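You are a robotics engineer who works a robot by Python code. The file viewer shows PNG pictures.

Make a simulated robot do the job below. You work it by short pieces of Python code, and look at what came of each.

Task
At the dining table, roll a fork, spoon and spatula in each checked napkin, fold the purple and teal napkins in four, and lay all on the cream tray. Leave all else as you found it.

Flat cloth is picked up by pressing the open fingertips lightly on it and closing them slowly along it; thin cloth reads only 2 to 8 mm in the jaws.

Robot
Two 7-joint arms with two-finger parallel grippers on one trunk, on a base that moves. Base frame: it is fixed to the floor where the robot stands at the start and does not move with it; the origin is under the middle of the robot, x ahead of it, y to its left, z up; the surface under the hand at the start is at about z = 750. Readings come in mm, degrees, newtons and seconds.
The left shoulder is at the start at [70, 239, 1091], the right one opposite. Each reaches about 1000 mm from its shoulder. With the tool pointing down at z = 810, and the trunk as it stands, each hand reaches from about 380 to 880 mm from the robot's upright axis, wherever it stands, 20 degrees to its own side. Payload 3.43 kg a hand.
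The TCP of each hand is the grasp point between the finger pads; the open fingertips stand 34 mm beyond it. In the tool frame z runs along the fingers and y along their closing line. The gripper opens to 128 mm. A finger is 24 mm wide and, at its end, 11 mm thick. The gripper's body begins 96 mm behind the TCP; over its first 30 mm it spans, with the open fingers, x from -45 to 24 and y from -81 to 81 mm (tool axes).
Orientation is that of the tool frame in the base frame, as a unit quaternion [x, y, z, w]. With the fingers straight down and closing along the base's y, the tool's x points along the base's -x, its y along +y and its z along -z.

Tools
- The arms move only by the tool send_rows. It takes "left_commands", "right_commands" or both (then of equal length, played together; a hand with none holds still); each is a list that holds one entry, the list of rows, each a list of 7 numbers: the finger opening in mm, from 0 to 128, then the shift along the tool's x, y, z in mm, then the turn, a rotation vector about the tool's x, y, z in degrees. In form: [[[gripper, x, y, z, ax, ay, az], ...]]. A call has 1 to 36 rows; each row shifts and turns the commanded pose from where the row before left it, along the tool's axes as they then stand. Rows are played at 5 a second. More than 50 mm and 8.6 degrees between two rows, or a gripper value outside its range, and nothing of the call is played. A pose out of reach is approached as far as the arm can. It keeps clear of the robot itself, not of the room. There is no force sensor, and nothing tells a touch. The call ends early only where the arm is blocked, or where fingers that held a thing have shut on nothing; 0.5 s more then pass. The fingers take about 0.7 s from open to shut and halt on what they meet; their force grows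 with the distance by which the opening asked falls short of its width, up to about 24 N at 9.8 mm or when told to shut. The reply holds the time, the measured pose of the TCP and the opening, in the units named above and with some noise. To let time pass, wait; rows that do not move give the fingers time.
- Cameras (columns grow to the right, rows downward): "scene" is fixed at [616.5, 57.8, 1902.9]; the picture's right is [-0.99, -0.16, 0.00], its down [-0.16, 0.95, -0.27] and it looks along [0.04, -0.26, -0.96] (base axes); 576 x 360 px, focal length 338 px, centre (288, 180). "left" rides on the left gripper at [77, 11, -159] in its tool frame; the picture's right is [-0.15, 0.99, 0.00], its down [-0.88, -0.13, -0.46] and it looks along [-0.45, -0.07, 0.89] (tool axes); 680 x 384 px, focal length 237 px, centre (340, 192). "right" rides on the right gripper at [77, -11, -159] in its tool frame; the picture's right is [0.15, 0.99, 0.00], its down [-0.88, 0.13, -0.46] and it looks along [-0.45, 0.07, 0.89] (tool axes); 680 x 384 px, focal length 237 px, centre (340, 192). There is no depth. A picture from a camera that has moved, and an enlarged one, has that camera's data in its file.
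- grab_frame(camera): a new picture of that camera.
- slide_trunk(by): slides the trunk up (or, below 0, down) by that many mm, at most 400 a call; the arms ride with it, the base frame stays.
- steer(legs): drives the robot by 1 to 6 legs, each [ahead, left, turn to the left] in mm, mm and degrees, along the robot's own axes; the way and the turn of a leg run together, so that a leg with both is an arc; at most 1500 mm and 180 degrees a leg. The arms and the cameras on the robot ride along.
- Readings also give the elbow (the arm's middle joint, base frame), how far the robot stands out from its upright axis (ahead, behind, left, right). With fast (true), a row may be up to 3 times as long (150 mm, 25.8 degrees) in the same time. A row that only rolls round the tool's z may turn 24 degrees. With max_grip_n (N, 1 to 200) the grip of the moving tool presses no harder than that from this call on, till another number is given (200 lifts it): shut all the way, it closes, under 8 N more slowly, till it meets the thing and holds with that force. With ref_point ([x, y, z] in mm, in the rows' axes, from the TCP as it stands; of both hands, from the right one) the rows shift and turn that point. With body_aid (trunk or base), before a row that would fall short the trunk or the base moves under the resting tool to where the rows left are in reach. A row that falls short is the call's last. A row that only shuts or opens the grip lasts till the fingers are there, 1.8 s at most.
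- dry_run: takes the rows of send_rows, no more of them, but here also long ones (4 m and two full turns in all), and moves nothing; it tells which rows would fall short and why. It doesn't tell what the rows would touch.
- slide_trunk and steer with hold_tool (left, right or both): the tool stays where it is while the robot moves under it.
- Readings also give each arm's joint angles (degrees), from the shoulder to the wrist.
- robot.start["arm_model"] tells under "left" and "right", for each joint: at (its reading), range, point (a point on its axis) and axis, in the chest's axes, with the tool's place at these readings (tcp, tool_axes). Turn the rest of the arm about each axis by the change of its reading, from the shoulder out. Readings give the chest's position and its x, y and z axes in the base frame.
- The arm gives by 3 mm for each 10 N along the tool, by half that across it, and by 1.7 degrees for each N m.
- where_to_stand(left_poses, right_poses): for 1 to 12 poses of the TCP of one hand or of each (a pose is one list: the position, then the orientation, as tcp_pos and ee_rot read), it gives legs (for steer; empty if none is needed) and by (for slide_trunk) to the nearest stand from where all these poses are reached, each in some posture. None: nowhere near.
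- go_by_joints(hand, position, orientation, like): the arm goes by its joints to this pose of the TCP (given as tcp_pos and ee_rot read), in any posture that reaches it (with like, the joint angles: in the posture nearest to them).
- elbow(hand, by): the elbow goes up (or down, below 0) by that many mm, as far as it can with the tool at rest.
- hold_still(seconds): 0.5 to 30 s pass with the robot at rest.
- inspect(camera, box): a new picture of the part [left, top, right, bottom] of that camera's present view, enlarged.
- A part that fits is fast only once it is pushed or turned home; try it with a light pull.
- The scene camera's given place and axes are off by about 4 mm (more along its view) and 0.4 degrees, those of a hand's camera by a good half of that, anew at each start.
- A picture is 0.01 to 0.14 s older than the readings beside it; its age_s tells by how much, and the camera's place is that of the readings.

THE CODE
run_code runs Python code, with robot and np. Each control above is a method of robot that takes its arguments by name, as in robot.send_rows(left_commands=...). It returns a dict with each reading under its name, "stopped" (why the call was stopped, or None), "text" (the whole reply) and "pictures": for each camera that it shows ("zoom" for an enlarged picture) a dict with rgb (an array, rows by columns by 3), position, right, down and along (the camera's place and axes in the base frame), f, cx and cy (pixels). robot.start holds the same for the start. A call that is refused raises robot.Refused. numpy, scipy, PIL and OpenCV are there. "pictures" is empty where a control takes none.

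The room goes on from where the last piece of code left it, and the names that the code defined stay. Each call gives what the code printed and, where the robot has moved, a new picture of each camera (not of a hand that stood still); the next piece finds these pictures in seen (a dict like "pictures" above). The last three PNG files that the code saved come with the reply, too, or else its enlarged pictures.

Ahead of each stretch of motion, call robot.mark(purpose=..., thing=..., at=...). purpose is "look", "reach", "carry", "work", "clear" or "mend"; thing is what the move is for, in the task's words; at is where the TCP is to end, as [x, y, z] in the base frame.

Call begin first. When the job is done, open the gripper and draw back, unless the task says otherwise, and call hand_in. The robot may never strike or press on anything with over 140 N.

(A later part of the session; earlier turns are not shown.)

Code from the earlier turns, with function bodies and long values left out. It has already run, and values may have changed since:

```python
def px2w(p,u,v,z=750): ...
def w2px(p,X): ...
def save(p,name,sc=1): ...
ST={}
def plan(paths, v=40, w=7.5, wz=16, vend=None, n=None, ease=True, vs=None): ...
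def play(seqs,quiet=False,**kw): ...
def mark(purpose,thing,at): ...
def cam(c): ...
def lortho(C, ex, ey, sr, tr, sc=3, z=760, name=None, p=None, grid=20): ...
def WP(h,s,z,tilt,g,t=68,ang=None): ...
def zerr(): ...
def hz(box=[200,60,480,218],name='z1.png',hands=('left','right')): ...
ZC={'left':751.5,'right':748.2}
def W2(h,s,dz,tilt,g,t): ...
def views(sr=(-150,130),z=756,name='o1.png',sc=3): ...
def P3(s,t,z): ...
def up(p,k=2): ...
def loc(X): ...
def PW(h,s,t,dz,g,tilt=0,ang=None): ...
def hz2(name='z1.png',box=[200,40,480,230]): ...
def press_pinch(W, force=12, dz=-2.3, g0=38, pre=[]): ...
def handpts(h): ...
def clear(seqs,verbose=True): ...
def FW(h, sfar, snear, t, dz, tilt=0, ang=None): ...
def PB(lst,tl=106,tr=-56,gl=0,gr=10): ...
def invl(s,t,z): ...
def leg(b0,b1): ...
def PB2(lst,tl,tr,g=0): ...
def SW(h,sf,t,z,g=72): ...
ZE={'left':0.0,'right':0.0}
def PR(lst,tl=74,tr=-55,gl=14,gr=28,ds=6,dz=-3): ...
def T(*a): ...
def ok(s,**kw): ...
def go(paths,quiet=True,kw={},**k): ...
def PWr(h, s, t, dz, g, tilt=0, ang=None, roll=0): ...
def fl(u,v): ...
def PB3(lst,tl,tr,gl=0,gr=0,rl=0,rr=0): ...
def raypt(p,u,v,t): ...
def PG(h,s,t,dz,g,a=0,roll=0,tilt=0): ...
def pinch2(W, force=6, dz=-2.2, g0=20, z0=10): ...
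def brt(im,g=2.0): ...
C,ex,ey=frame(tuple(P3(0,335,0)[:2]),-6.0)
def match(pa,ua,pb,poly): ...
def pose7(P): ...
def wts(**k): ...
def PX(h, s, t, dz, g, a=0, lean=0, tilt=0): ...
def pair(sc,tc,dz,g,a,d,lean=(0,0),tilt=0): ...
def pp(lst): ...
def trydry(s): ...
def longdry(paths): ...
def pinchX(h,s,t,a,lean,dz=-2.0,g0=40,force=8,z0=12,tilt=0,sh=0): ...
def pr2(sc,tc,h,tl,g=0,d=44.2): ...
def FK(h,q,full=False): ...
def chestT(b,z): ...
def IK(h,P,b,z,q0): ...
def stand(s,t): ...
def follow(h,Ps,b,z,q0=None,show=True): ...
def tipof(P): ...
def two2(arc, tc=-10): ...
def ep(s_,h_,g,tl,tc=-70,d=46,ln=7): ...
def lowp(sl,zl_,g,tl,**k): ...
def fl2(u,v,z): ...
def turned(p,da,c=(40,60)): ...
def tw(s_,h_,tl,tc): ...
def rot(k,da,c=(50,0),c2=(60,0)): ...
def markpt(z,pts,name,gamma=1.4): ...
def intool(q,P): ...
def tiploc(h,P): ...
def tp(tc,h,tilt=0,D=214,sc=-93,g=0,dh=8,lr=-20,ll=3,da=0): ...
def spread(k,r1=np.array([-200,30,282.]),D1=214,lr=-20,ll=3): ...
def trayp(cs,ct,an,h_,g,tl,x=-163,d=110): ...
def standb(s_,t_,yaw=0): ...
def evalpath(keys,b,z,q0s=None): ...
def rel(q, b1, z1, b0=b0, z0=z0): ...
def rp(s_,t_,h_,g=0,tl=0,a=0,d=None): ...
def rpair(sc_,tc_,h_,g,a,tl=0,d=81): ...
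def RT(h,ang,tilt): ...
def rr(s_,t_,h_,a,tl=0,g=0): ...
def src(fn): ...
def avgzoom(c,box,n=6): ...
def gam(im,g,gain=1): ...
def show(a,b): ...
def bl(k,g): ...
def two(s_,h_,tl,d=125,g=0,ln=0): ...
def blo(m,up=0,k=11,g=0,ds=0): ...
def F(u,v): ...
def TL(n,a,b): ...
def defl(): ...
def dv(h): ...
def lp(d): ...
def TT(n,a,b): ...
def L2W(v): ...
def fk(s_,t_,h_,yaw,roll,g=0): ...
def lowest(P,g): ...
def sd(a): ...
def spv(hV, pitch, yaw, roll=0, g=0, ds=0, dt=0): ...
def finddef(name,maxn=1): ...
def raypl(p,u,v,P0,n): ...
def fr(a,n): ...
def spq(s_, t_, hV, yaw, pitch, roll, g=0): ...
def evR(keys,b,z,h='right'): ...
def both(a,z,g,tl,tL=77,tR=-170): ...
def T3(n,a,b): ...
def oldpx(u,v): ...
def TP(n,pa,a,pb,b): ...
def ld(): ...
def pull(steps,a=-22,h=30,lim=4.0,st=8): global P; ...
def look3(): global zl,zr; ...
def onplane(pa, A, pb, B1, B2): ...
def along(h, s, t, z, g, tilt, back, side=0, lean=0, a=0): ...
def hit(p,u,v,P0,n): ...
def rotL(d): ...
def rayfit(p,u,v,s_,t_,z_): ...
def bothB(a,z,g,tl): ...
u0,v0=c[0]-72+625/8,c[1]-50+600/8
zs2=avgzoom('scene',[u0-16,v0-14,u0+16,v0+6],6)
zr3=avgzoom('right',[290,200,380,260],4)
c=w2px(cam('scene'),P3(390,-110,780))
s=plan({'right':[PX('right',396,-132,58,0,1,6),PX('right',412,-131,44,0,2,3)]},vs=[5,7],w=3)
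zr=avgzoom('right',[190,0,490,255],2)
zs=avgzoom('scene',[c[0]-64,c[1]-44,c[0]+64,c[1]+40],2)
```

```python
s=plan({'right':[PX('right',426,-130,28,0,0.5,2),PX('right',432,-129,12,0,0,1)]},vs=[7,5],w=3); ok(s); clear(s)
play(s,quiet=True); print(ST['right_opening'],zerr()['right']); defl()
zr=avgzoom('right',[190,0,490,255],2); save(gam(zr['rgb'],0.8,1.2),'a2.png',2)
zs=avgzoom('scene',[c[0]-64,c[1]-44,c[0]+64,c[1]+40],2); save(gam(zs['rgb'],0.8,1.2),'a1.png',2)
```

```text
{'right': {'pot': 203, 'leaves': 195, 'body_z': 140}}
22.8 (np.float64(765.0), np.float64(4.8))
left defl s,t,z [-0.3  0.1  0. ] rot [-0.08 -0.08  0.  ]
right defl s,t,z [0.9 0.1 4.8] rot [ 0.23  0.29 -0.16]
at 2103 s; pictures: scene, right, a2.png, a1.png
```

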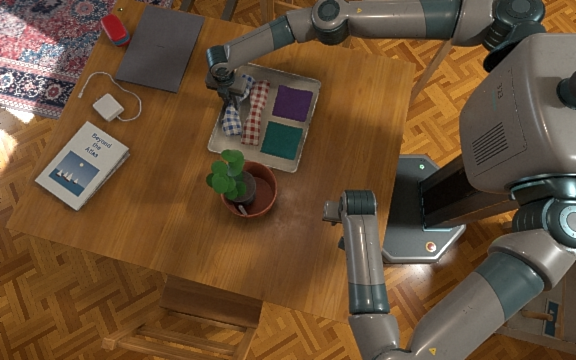

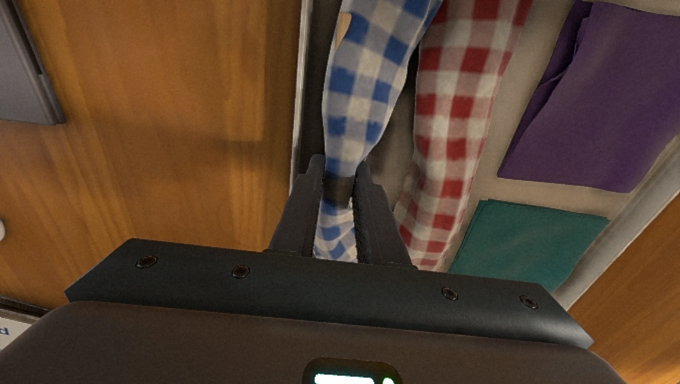

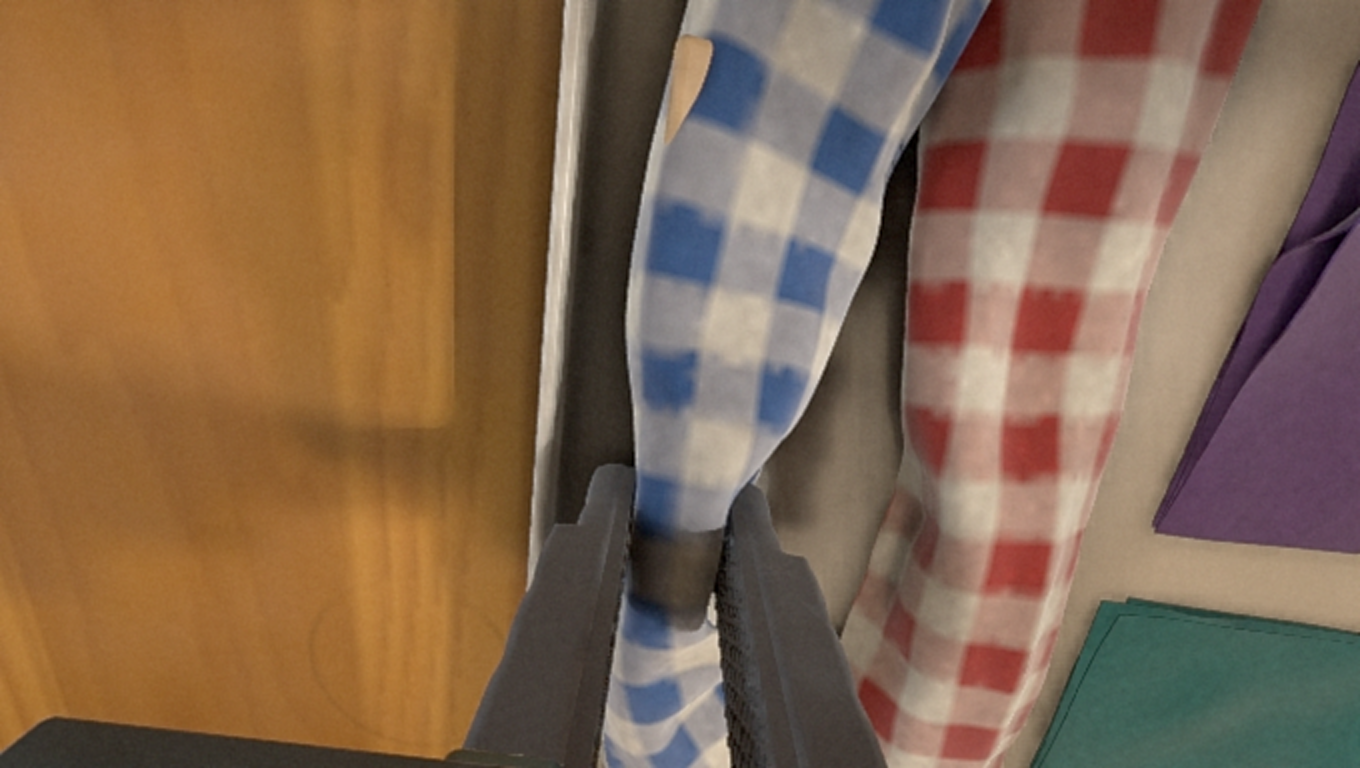

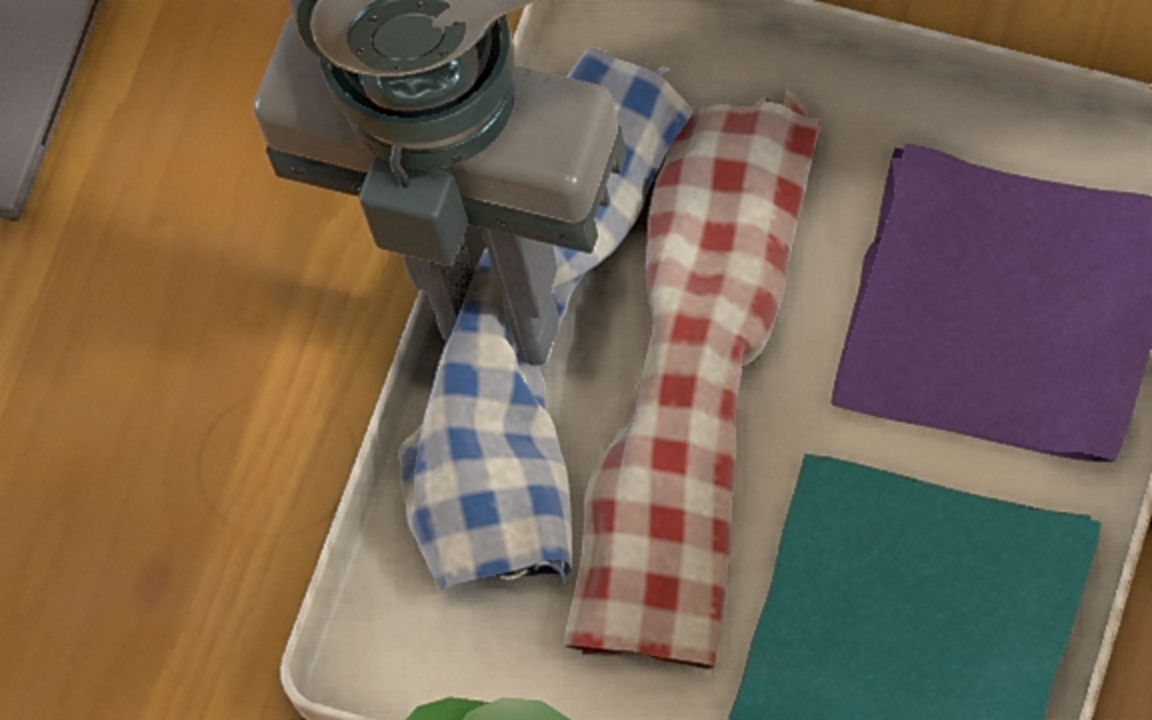

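```python
s={'right':[PX('right',433,-129,16,0,1,1),PX('right',434,-129,18.5,0,2,1)]+[PX('right',434-(g-23)*0.2,-129,18.5,g,2,1) for g in (25,29,34,39,44)]}
mark('clear','blue checked napkin',PX('right',425,-132,90,46,2)[0])
play(ok(s),quiet=True); print(ST['right_opening'],zerr()['right']); defl()
zr=avgzoom('right',[190,0,490,255],2); save(gam(zr['rgb'],0.8,1.2),'a2.png',2)
zs=avgzoom('scene',[c[0]-64,c[1]-44,c[0]+64,c[1]+40],2); save(gam(zs['rgb'],0.8,1.2),'a1.png',2)
```

```text
43.6 (np.float64(766.1), np.float64(-0.6))
left defl s,t,z [ 0.3 -0.1 -0.2] rot [0. 0. 0.]
right defl s,t,z [ 1.2 -0.6 -0.6] rot [ 0.22  0.11 -0.13]
at 2110 s; pictures: scene, right, a2.png, a1.png
```

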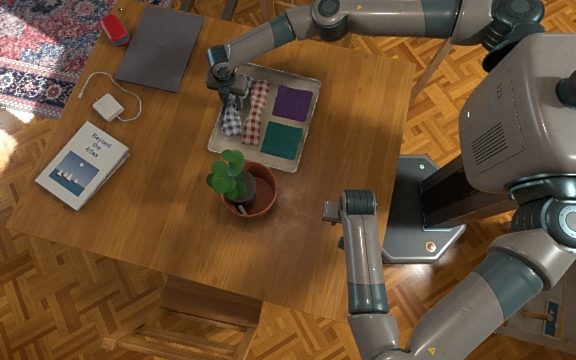

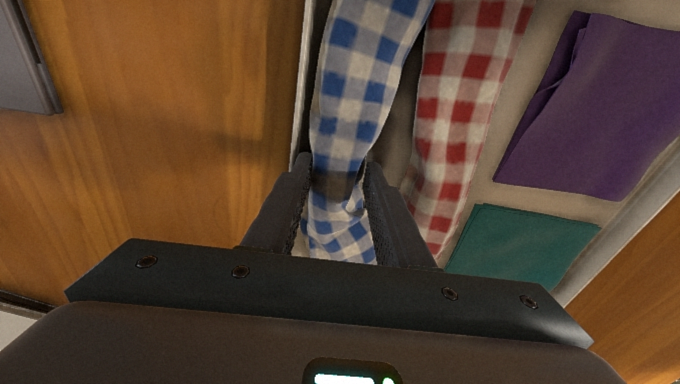

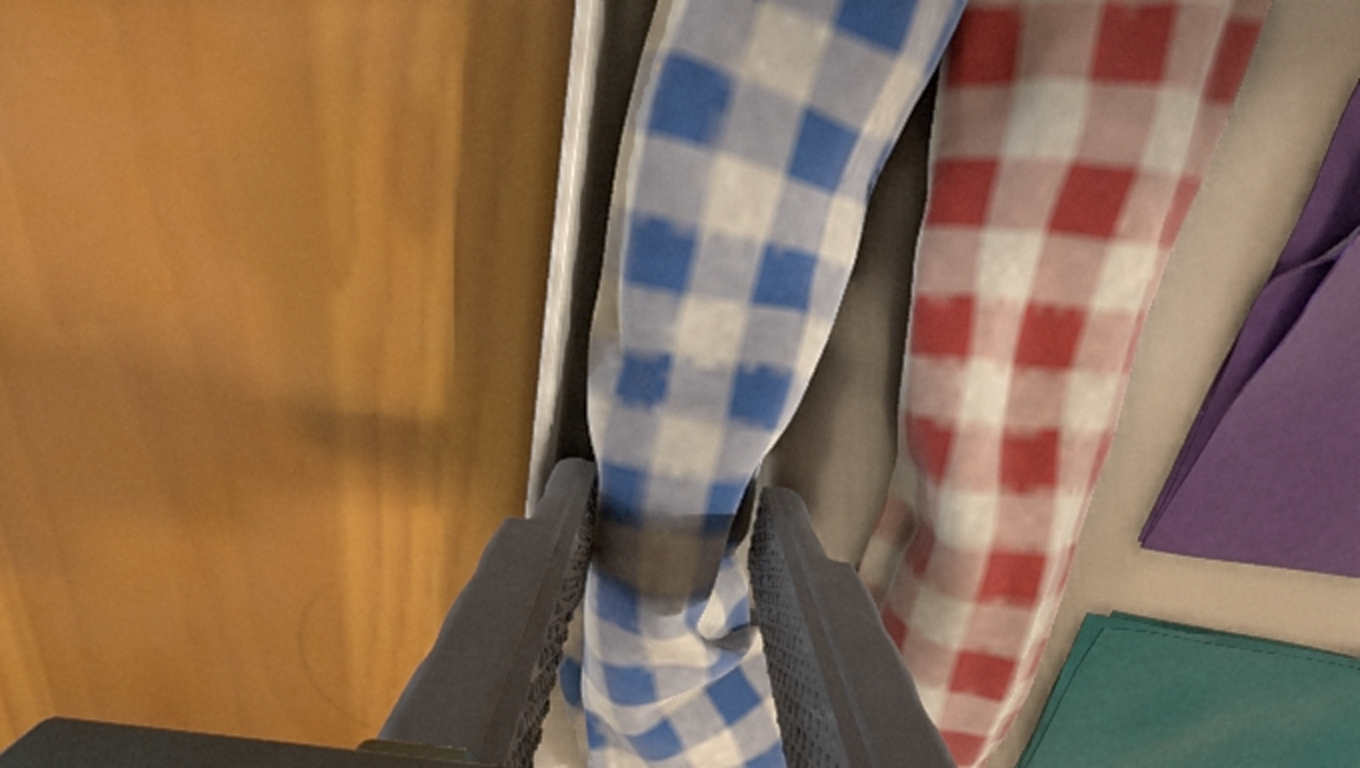

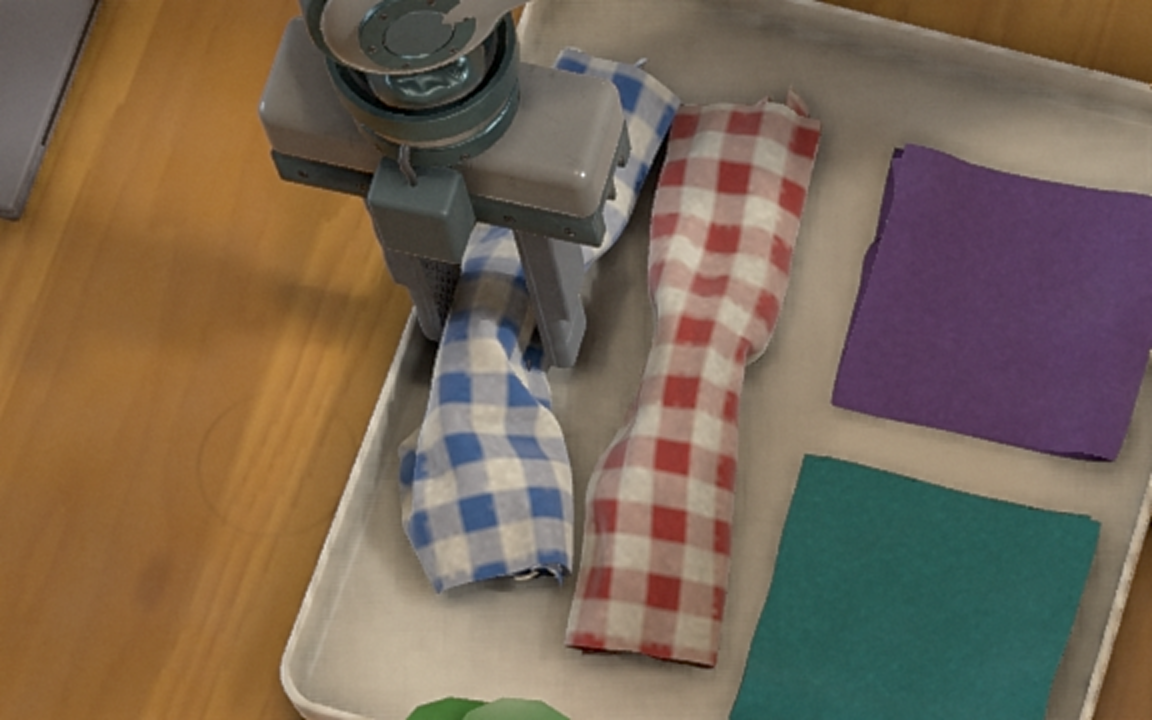

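```python
s=plan({'right':[PX('right',431,-129,30,50,2,1),PX('right',430,-131,76,56,2,2),PX('right',405,-175,120,70,2,4)]},vs=[6,16,26]); ok(s); clear(s)
play(s,quiet=True,max_grip_n=200)
pr=cam('right'); save(gam(pr['rgb'],0.9,1.1),'a3.png',2)
s=plan({'right':[PX('right',360,-270,115,90,2,14),PX('right',335,-330,100,100,2,22)]},vs=[30,26]); ok(s); clear(s)
mark('clear','blue checked napkin',s['right'][-1][0])
play(s,quiet=True)
zr=avgzoom('right',[170,120,410,270],4); save(gam(zr['rgb'],0.75,1.25),'a2.png',2)
im=lortho(C,ex,ey,(270,490),(-330,80),3.2,765,'o1.png')
```

```text
{'right': {'pot': 206, 'leaves': 195, 'body_z': 150}}
{'right': {'pot': 275, 'leaves': 262, 'body_z': 209}}
at 2115 s; pictures: scene, right, a3.png, a2.png, o1.png
```

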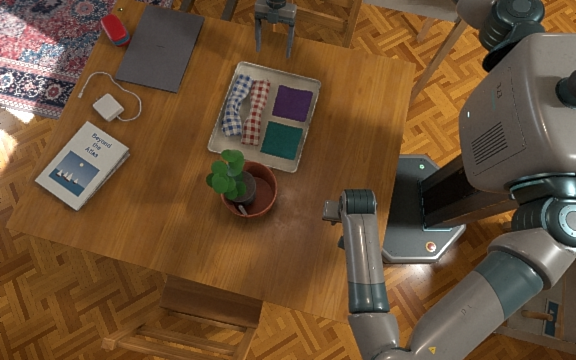

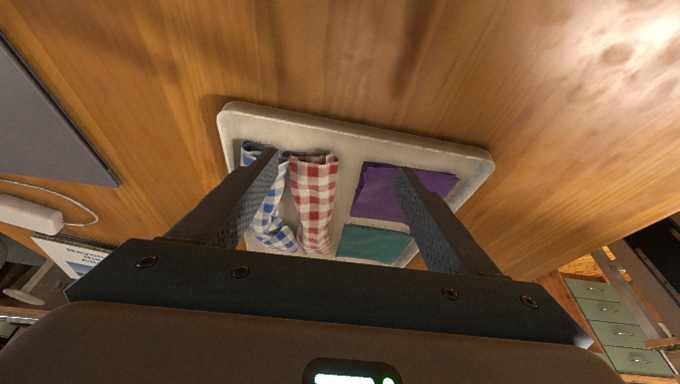

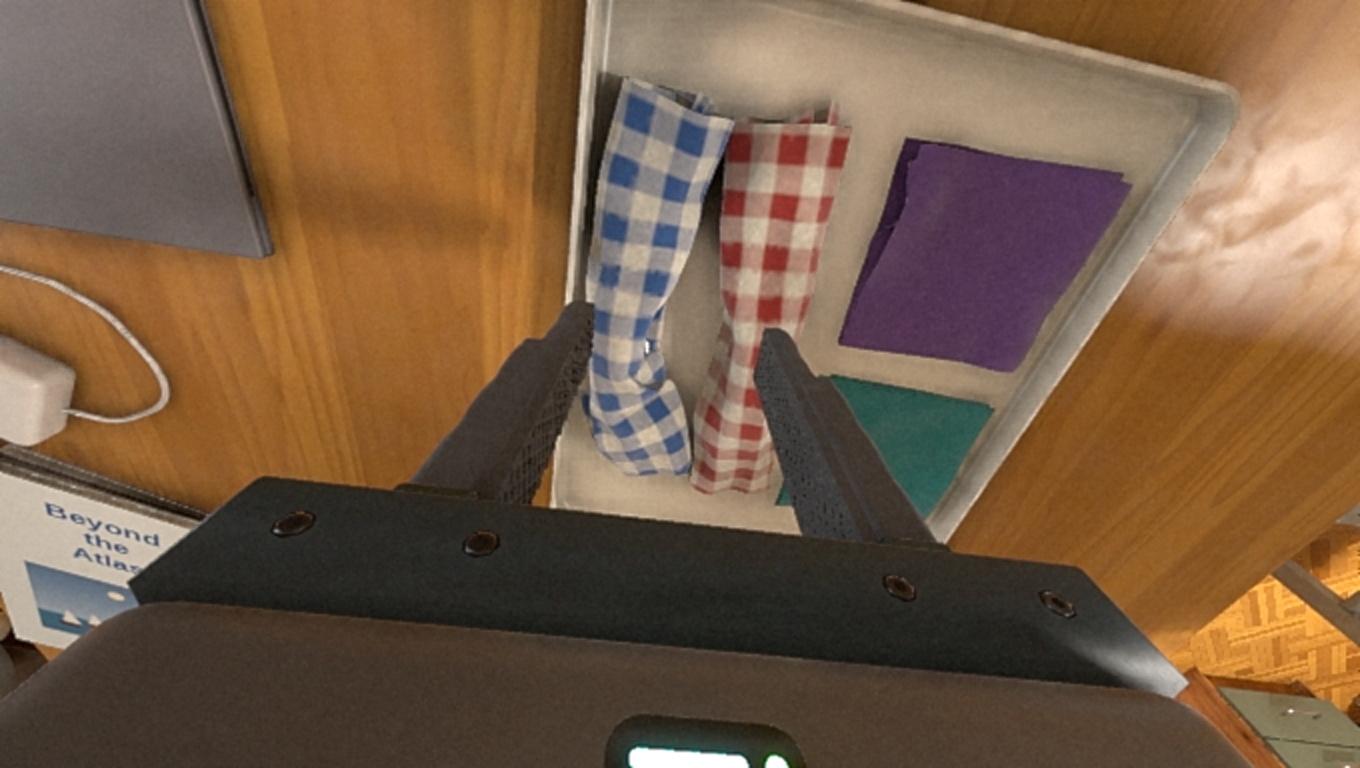

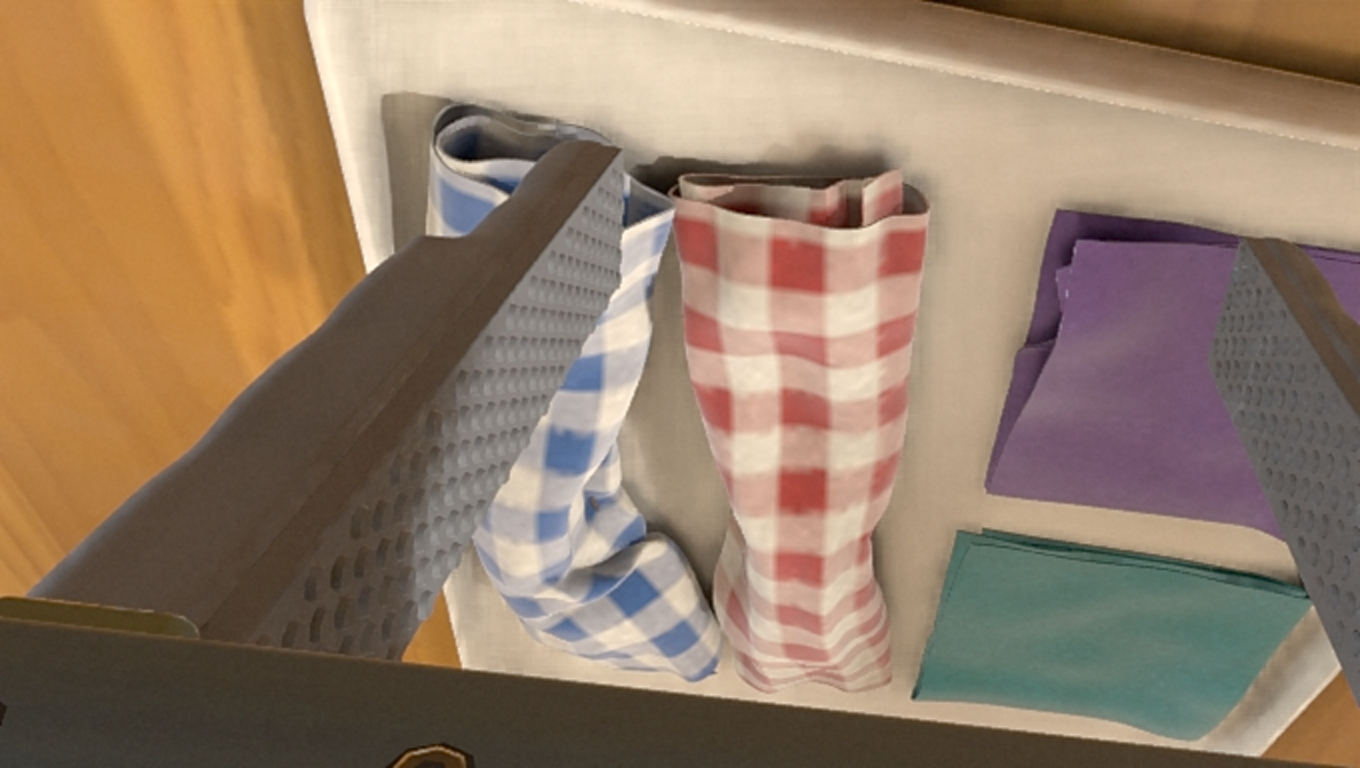

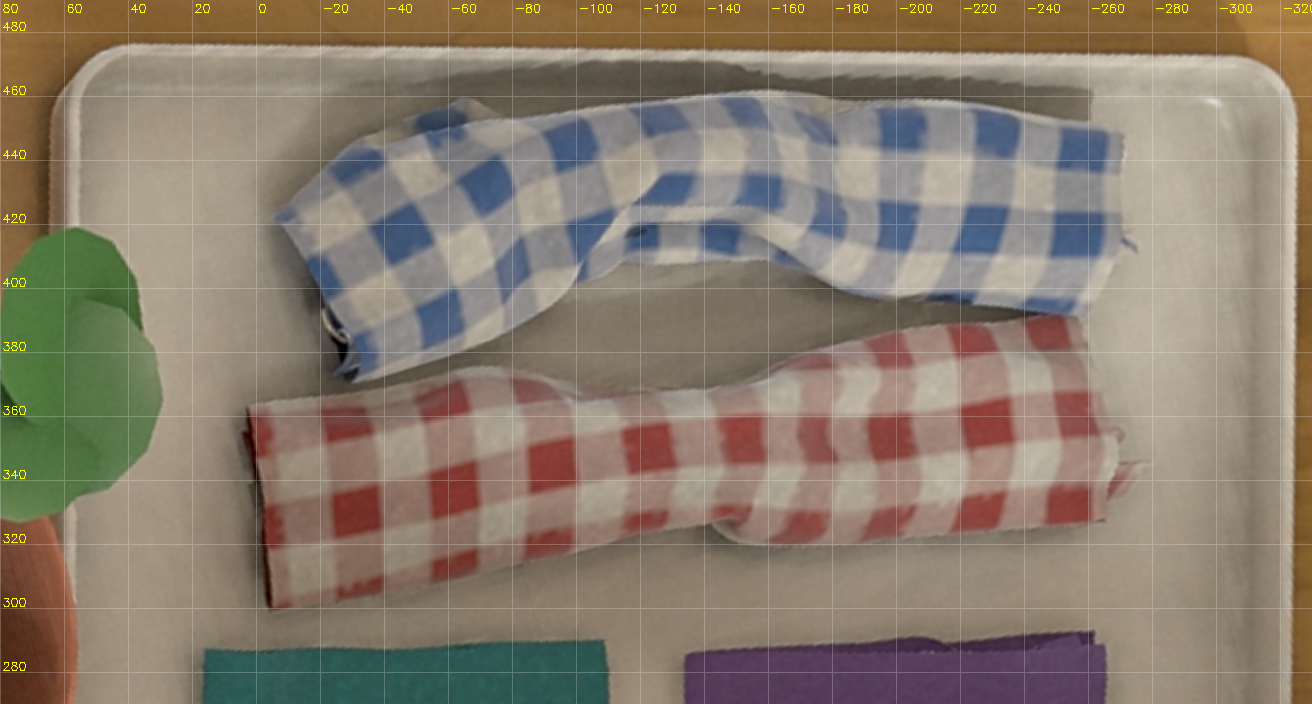

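```python
c1=w2px(cam('scene'),P3(420,-120,765)); c2=w2px(cam('scene'),P3(400,-35,765))
zsA=avgzoom('scene',[c1[0]-20,c1[1]-13,c1[0]+20,c1[1]+12],8); save(gam(zsA['rgb'],0.7,1.25),'a1.png',2)
zsB=avgzoom('scene',[c2[0]-20,c2[1]-13,c2[0]+20,c2[1]+12],8); save(gam(zsB['rgb'],0.6,1.25),'a2.png',2)
zrA=avgzoom('right',[245,195,310,258],8); save(gam(zrA['rgb'],0.8,1.15),'a3.png',2)
```

```text
at 2115 s; pictures: a1.png, a2.png, a3.png
```

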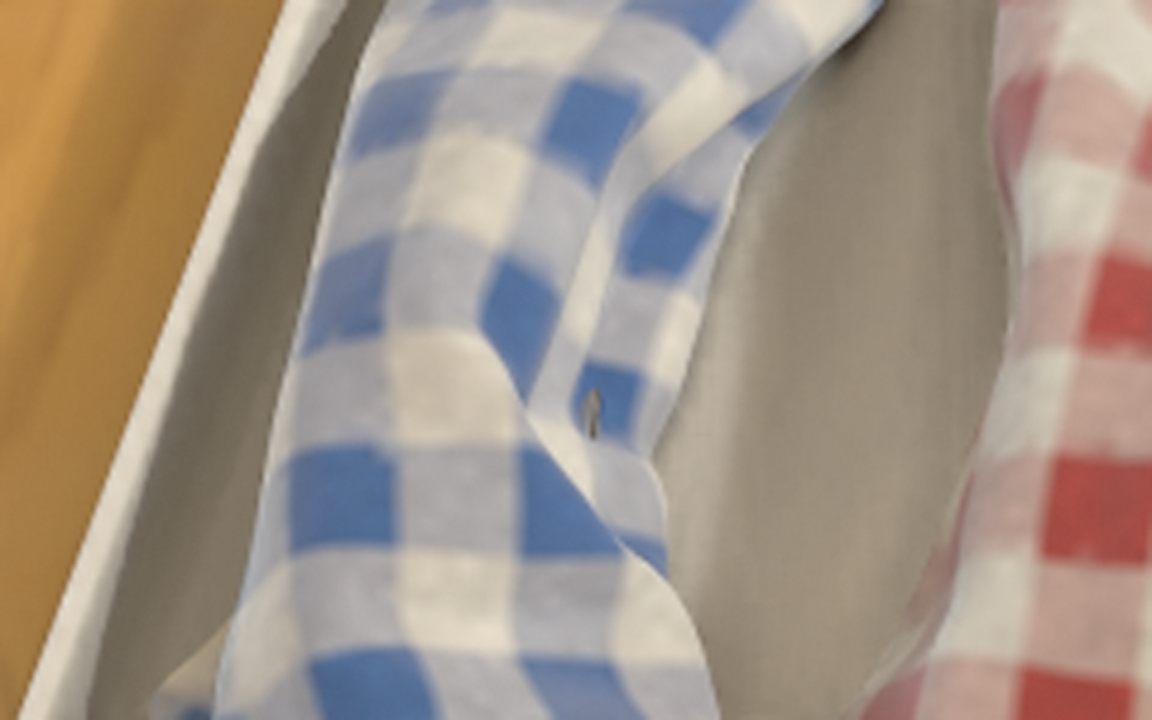

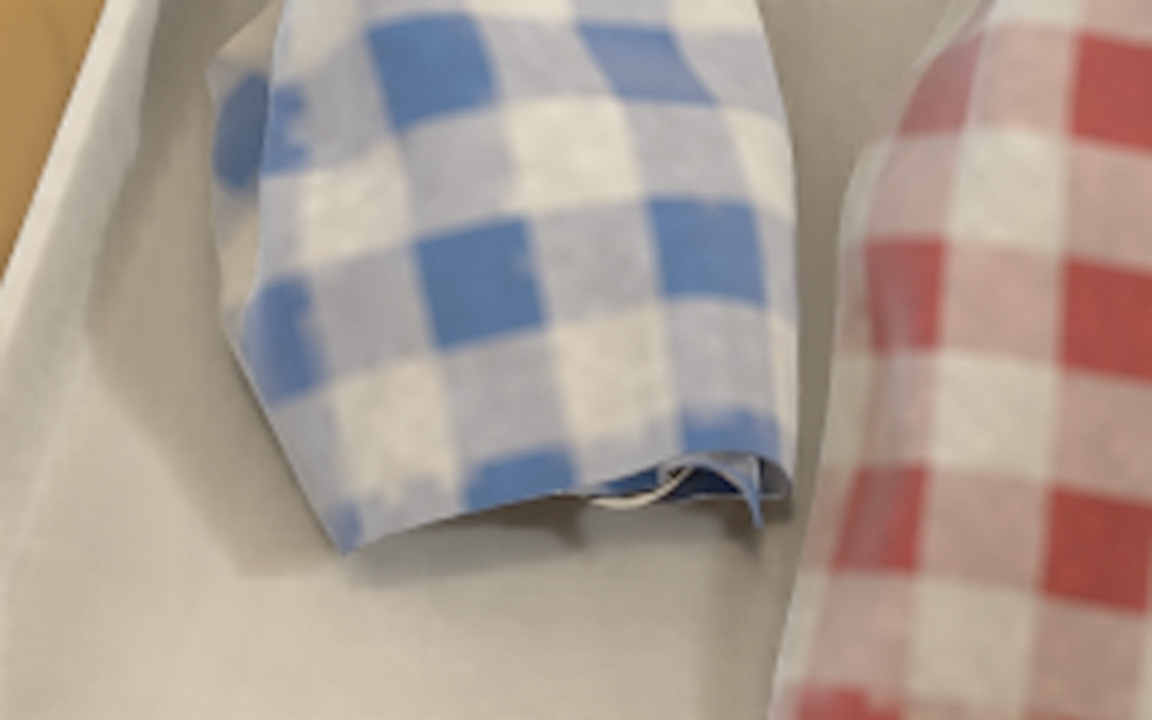

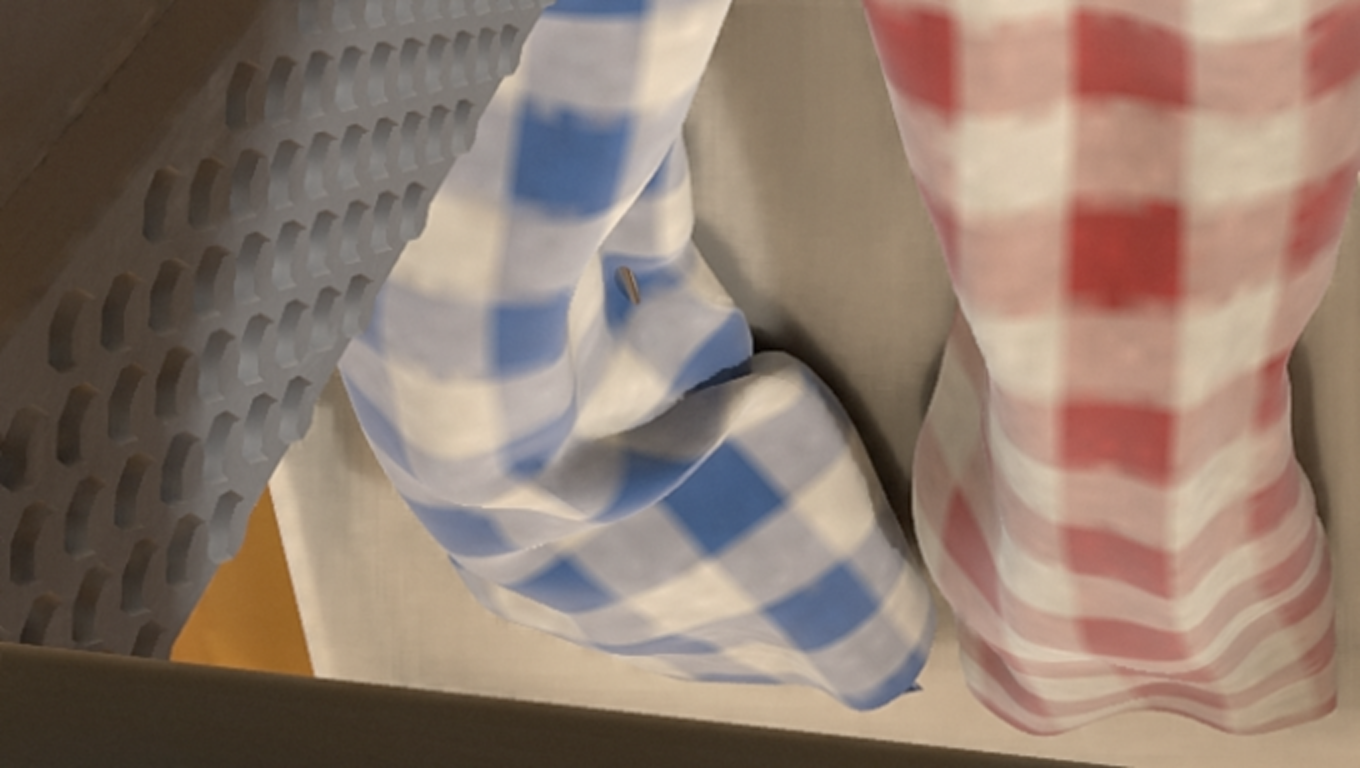

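```python
sc_=cam('scene'); print([loc(px2w(sc_,u,v,752)).round() for u,v in [(181,92),(140,117),(130,150),(112,78)]])
def NF(s_,t_,h_,a,tilt=8,g=94):
    # pose with the near finger's inner tip edge at (s_,t_) and its lowest (outer) edge h_ above the table
    p,r,g=PX('right',s_,t_,h_,g,a,0,tilt); y=r.apply([0,1,0]); y=y if y@ex<0 else -y
    inner=tipof((p,r))+y*g/2; want=P3(s_,t_,ZC['right']-ZE['right']+h_+11*np.sin(np.radians(tilt)))
    return (p+want-inner,r,g)
keys=[NF(392,-104,60,12),NF(392,-104,7.5,12),NF(400,-90,7.5,9),NF(400,-68,7.5,4),NF(393,-70,9,4),NF(390,-72,60,4)]
for k in keys:
    y=k[1].apply([0,1,0]); y=y if y@ex>0 else -y
    print(loc(tipof(k)).round(),'far inner',loc(tipof(k)+y*47).round())
st=plan({'right':[PX('right',400,-200,100,96,8,6,6)]+keys},v=40); clear(st); 
try: ok(st); print('ok')
except Exception as e: print(e)
print(evR(keys,ST['robot x, y, heading'],ST['chest position'][2]))
```

```text
[array([ 650., -142.,    2.]), array([761.,  -3.,   2.]), array([747., 129.,   2.]), array([ 928., -129.,    2.])]
[438. -94.  66.] far inner [483. -85.  73.]
[438. -94.  14.] far inner [483. -85.  20.]
[446. -83.  14.] far inner [492. -75.  20.]
[446. -65.  14.] far inner [493. -62.  20.]
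[439. -67.  15.] far inner [486. -64.  22.]
[436. -69.  66.] far inner [483. -66.  73.]
{'right': {'pot': 144, 'leaves': 129, 'body_z': 131}}
ok
(array([0., 0., 0., 0., 0., 0.]), [array([  84.,   22., -105.,   52.,   92.,  -66.,  -55.]), array([  79.,   19., -105.,   47.,   91.,  -62.,  -57.]), array([  79.,   16., -105.,   41.,   92.,  -63.,  -57.]), array([  78.,   13., -105.,   37.,   92.,  -64.,  -52.]), array([  79.,   15., -106.,   42.,   91.,  -64.,  -49.]), array([  84.,   18., -106.,   49.,   91.,  -67.,  -46.])])
at 2115 s; pictures: scene
```

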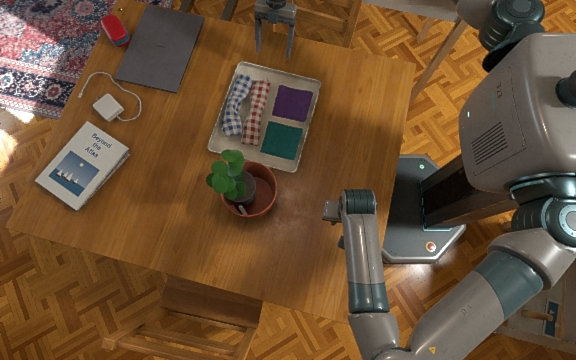

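```python
s=plan({'right':[PX('right',400,-210,96,96,8,8,5),NF(392,-110,66,12),NF(392,-106,44,12)]},vs=[34,28,12]); ok(s); clear(s)
mark('mend','blue checked napkin',NF(400,-68,7.5,4)[0])
play(s,quiet=True)
zr=avgzoom('right',[260,90,480,255],3); save(gam(zr['rgb'],0.75,1.25),'a2.png',2)
pr=cam('right')
a=lortho(C,ex,ey,(340,490),(-170,0),4.4,762,p=pr,grid=10); save(a,'o2.png')
c=w2px(cam('scene'),P3(410,-80,770))
zs=avgzoom('scene',[c[0]-40,c[1]-26,c[0]+40,c[1]+24],3); save(gam(zs['rgb'],0.8,1.2),'a1.png',2)
```

```text
{'right': {'pot': 183, 'leaves': 163, 'body_z': 167}}
at 2118 s; pictures: scene, right, a2.png, o2.png, a1.png
```

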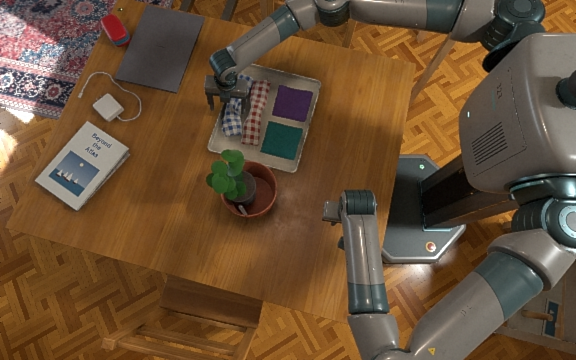

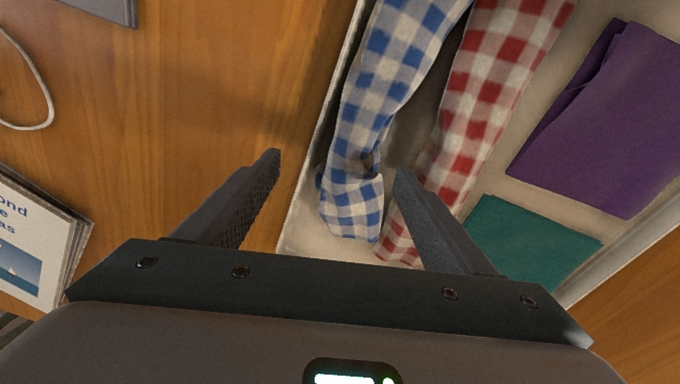

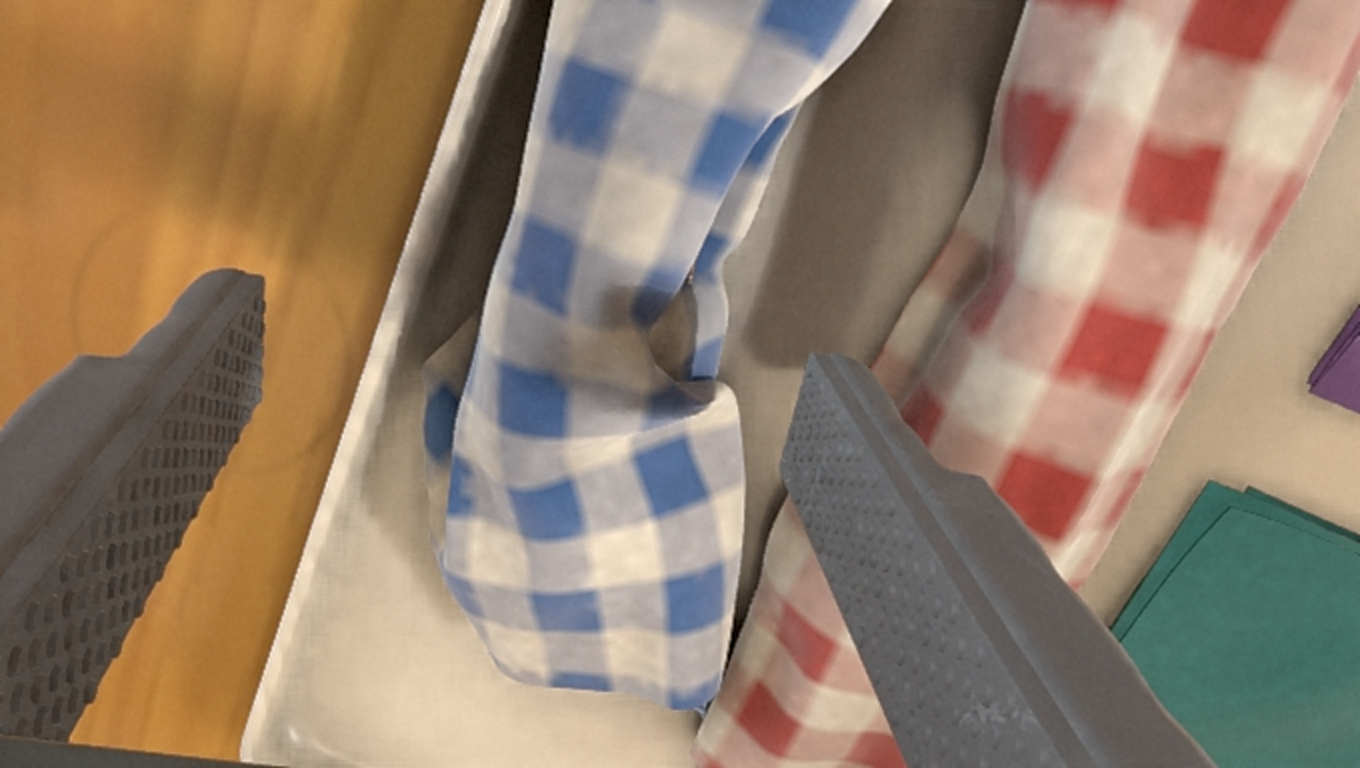

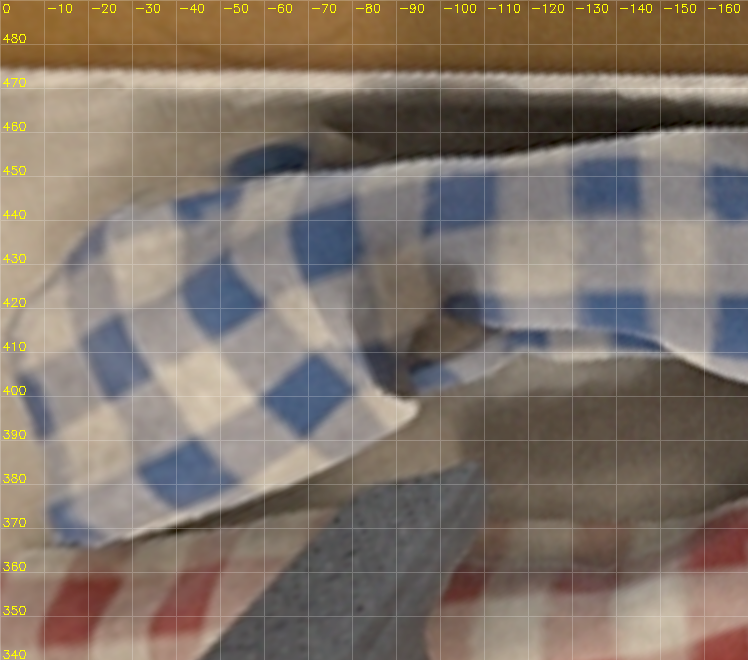

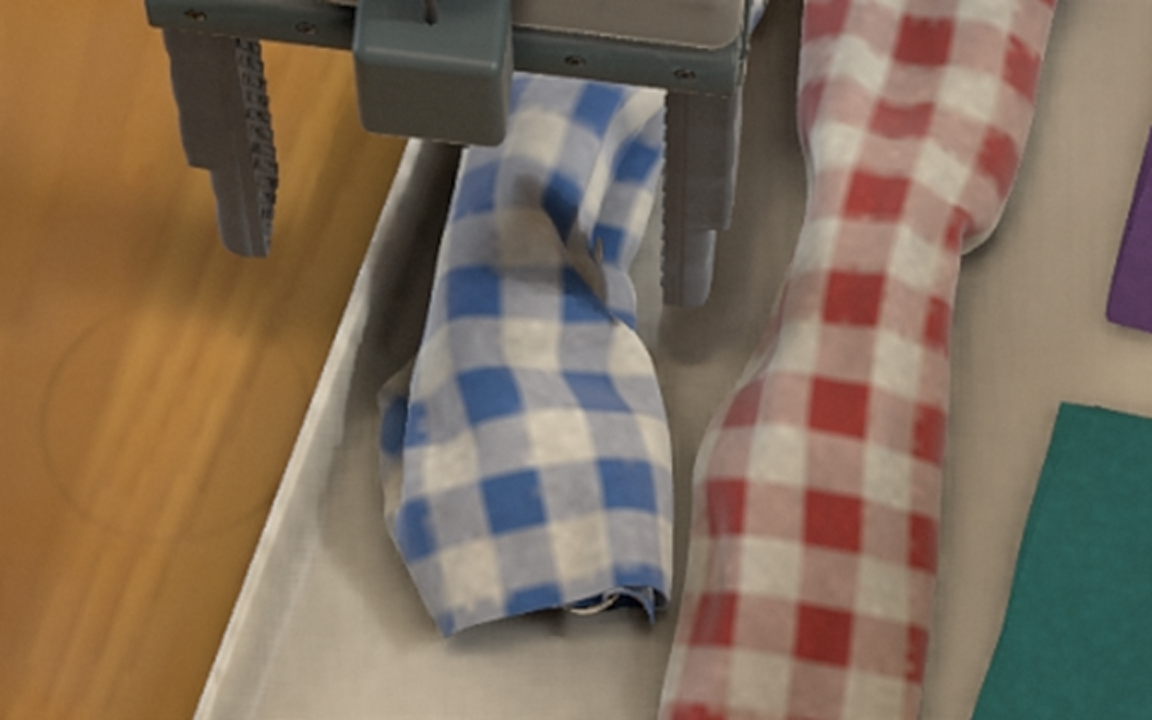

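```python
s=plan({'right':[NF(392,-104,16,14,g=100),NF(392,-100,8,16,g=100),NF(392,-87,8,17,g=100),NF(400,-77,8,10,g=100),NF(401,-64,8,5,g=100)]},vs=[12,6,6,4,4],w=3); ok(s); clear(s)
play(s,quiet=True); print(zerr()['right']); defl()
zr=avgzoom('right',[260,60,480,255],3); save(gam(zr['rgb'],0.75,1.25),'a2.png',2)
zs=avgzoom('scene',[c[0]-48,c[1]-36,c[0]+48,c[1]+28],3); save(gam(zs['rgb'],0.8,1.2),'a1.png',2)
```

```text
{'right': {'pot': 143, 'leaves': 125, 'body_z': 132}}
(np.float64(763.7), np.float64(-0.7))
left defl s,t,z [ 0.3  0.1 -0.2] rot [0. 0. 0.]
right defl s,t,z [ 0.6 -0.2 -0.7] rot [ 0.24  0.21 -0.04]
at 2122 s; pictures: scene, right, a2.png, a1.png
```

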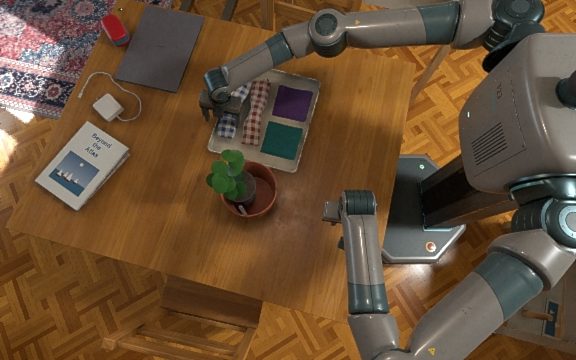

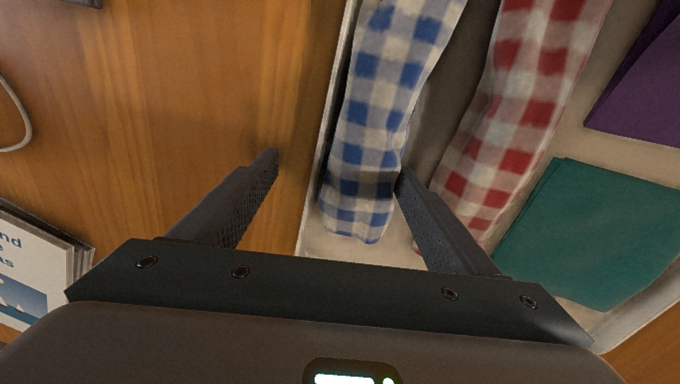

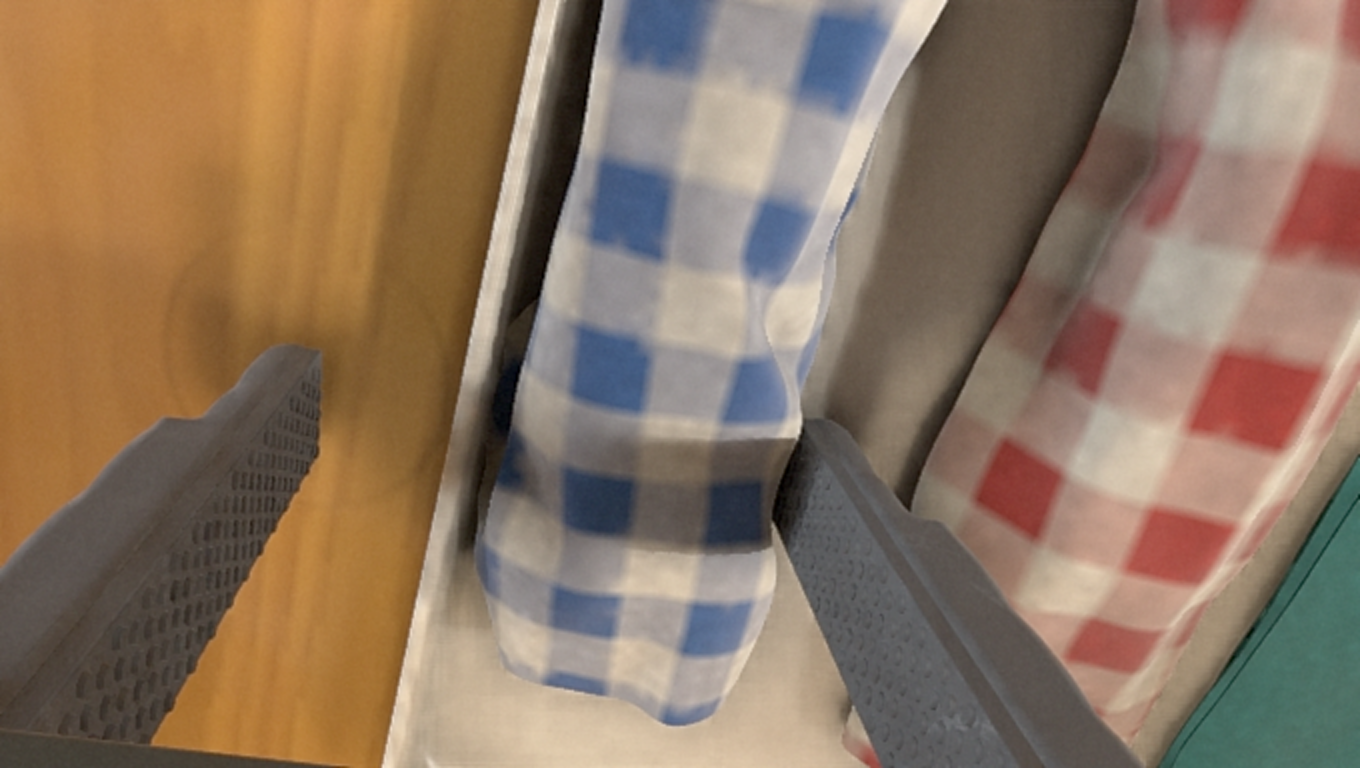

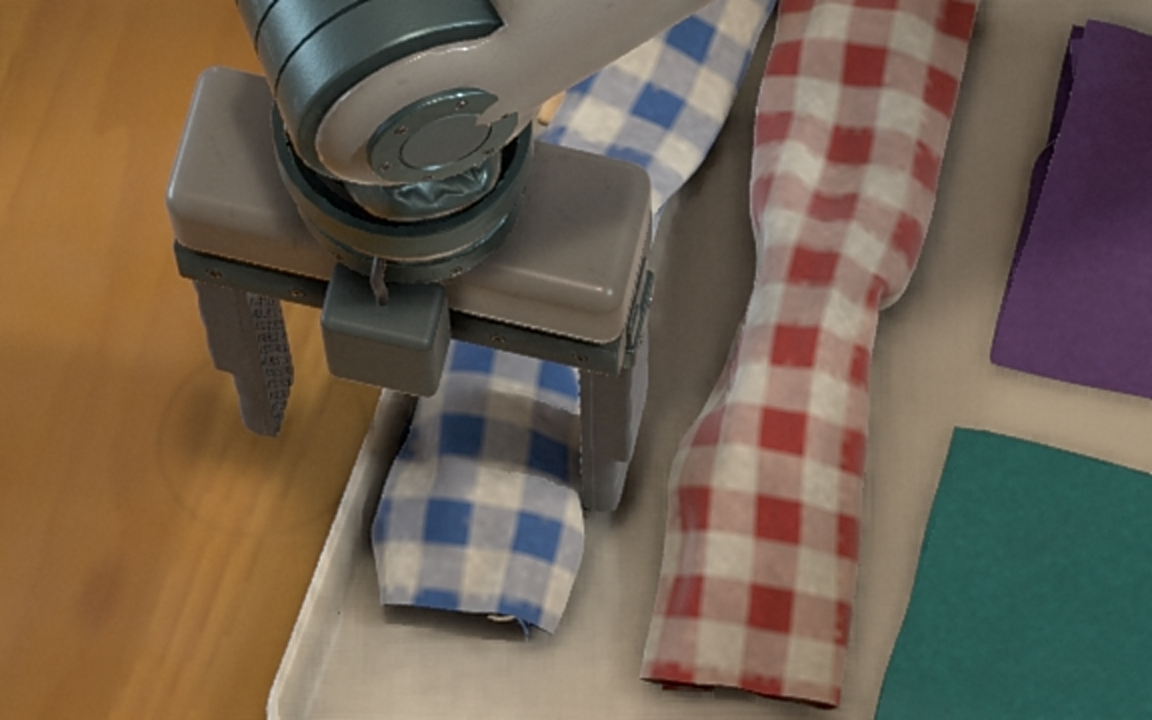

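```python
s=plan({'right':[NF(393,-66,9,5,g=100),NF(391,-68,30,5,g=102),NF(388,-76,70,5,g=102),PX('right',405,-150,115,96,3,2,4)]},vs=[4,10,18,26]); ok(s); clear(s)
mark('clear','blue checked napkin',PX('right',200,-300,170,90,0)[0])
play(s,quiet=True)
zr=avgzoom('right',[250,30,450,250],3); save(gam(zr['rgb'],0.75,1.25),'a2.png',2)
pr=cam('right'); save(gam(pr['rgb'],0.9,1.1),'a3.png',2)
```

```text
{'right': {'pot': 142, 'leaves': 125, 'body_z': 132}}
at 2126 s; pictures: scene, right, a2.png, a3.png
```

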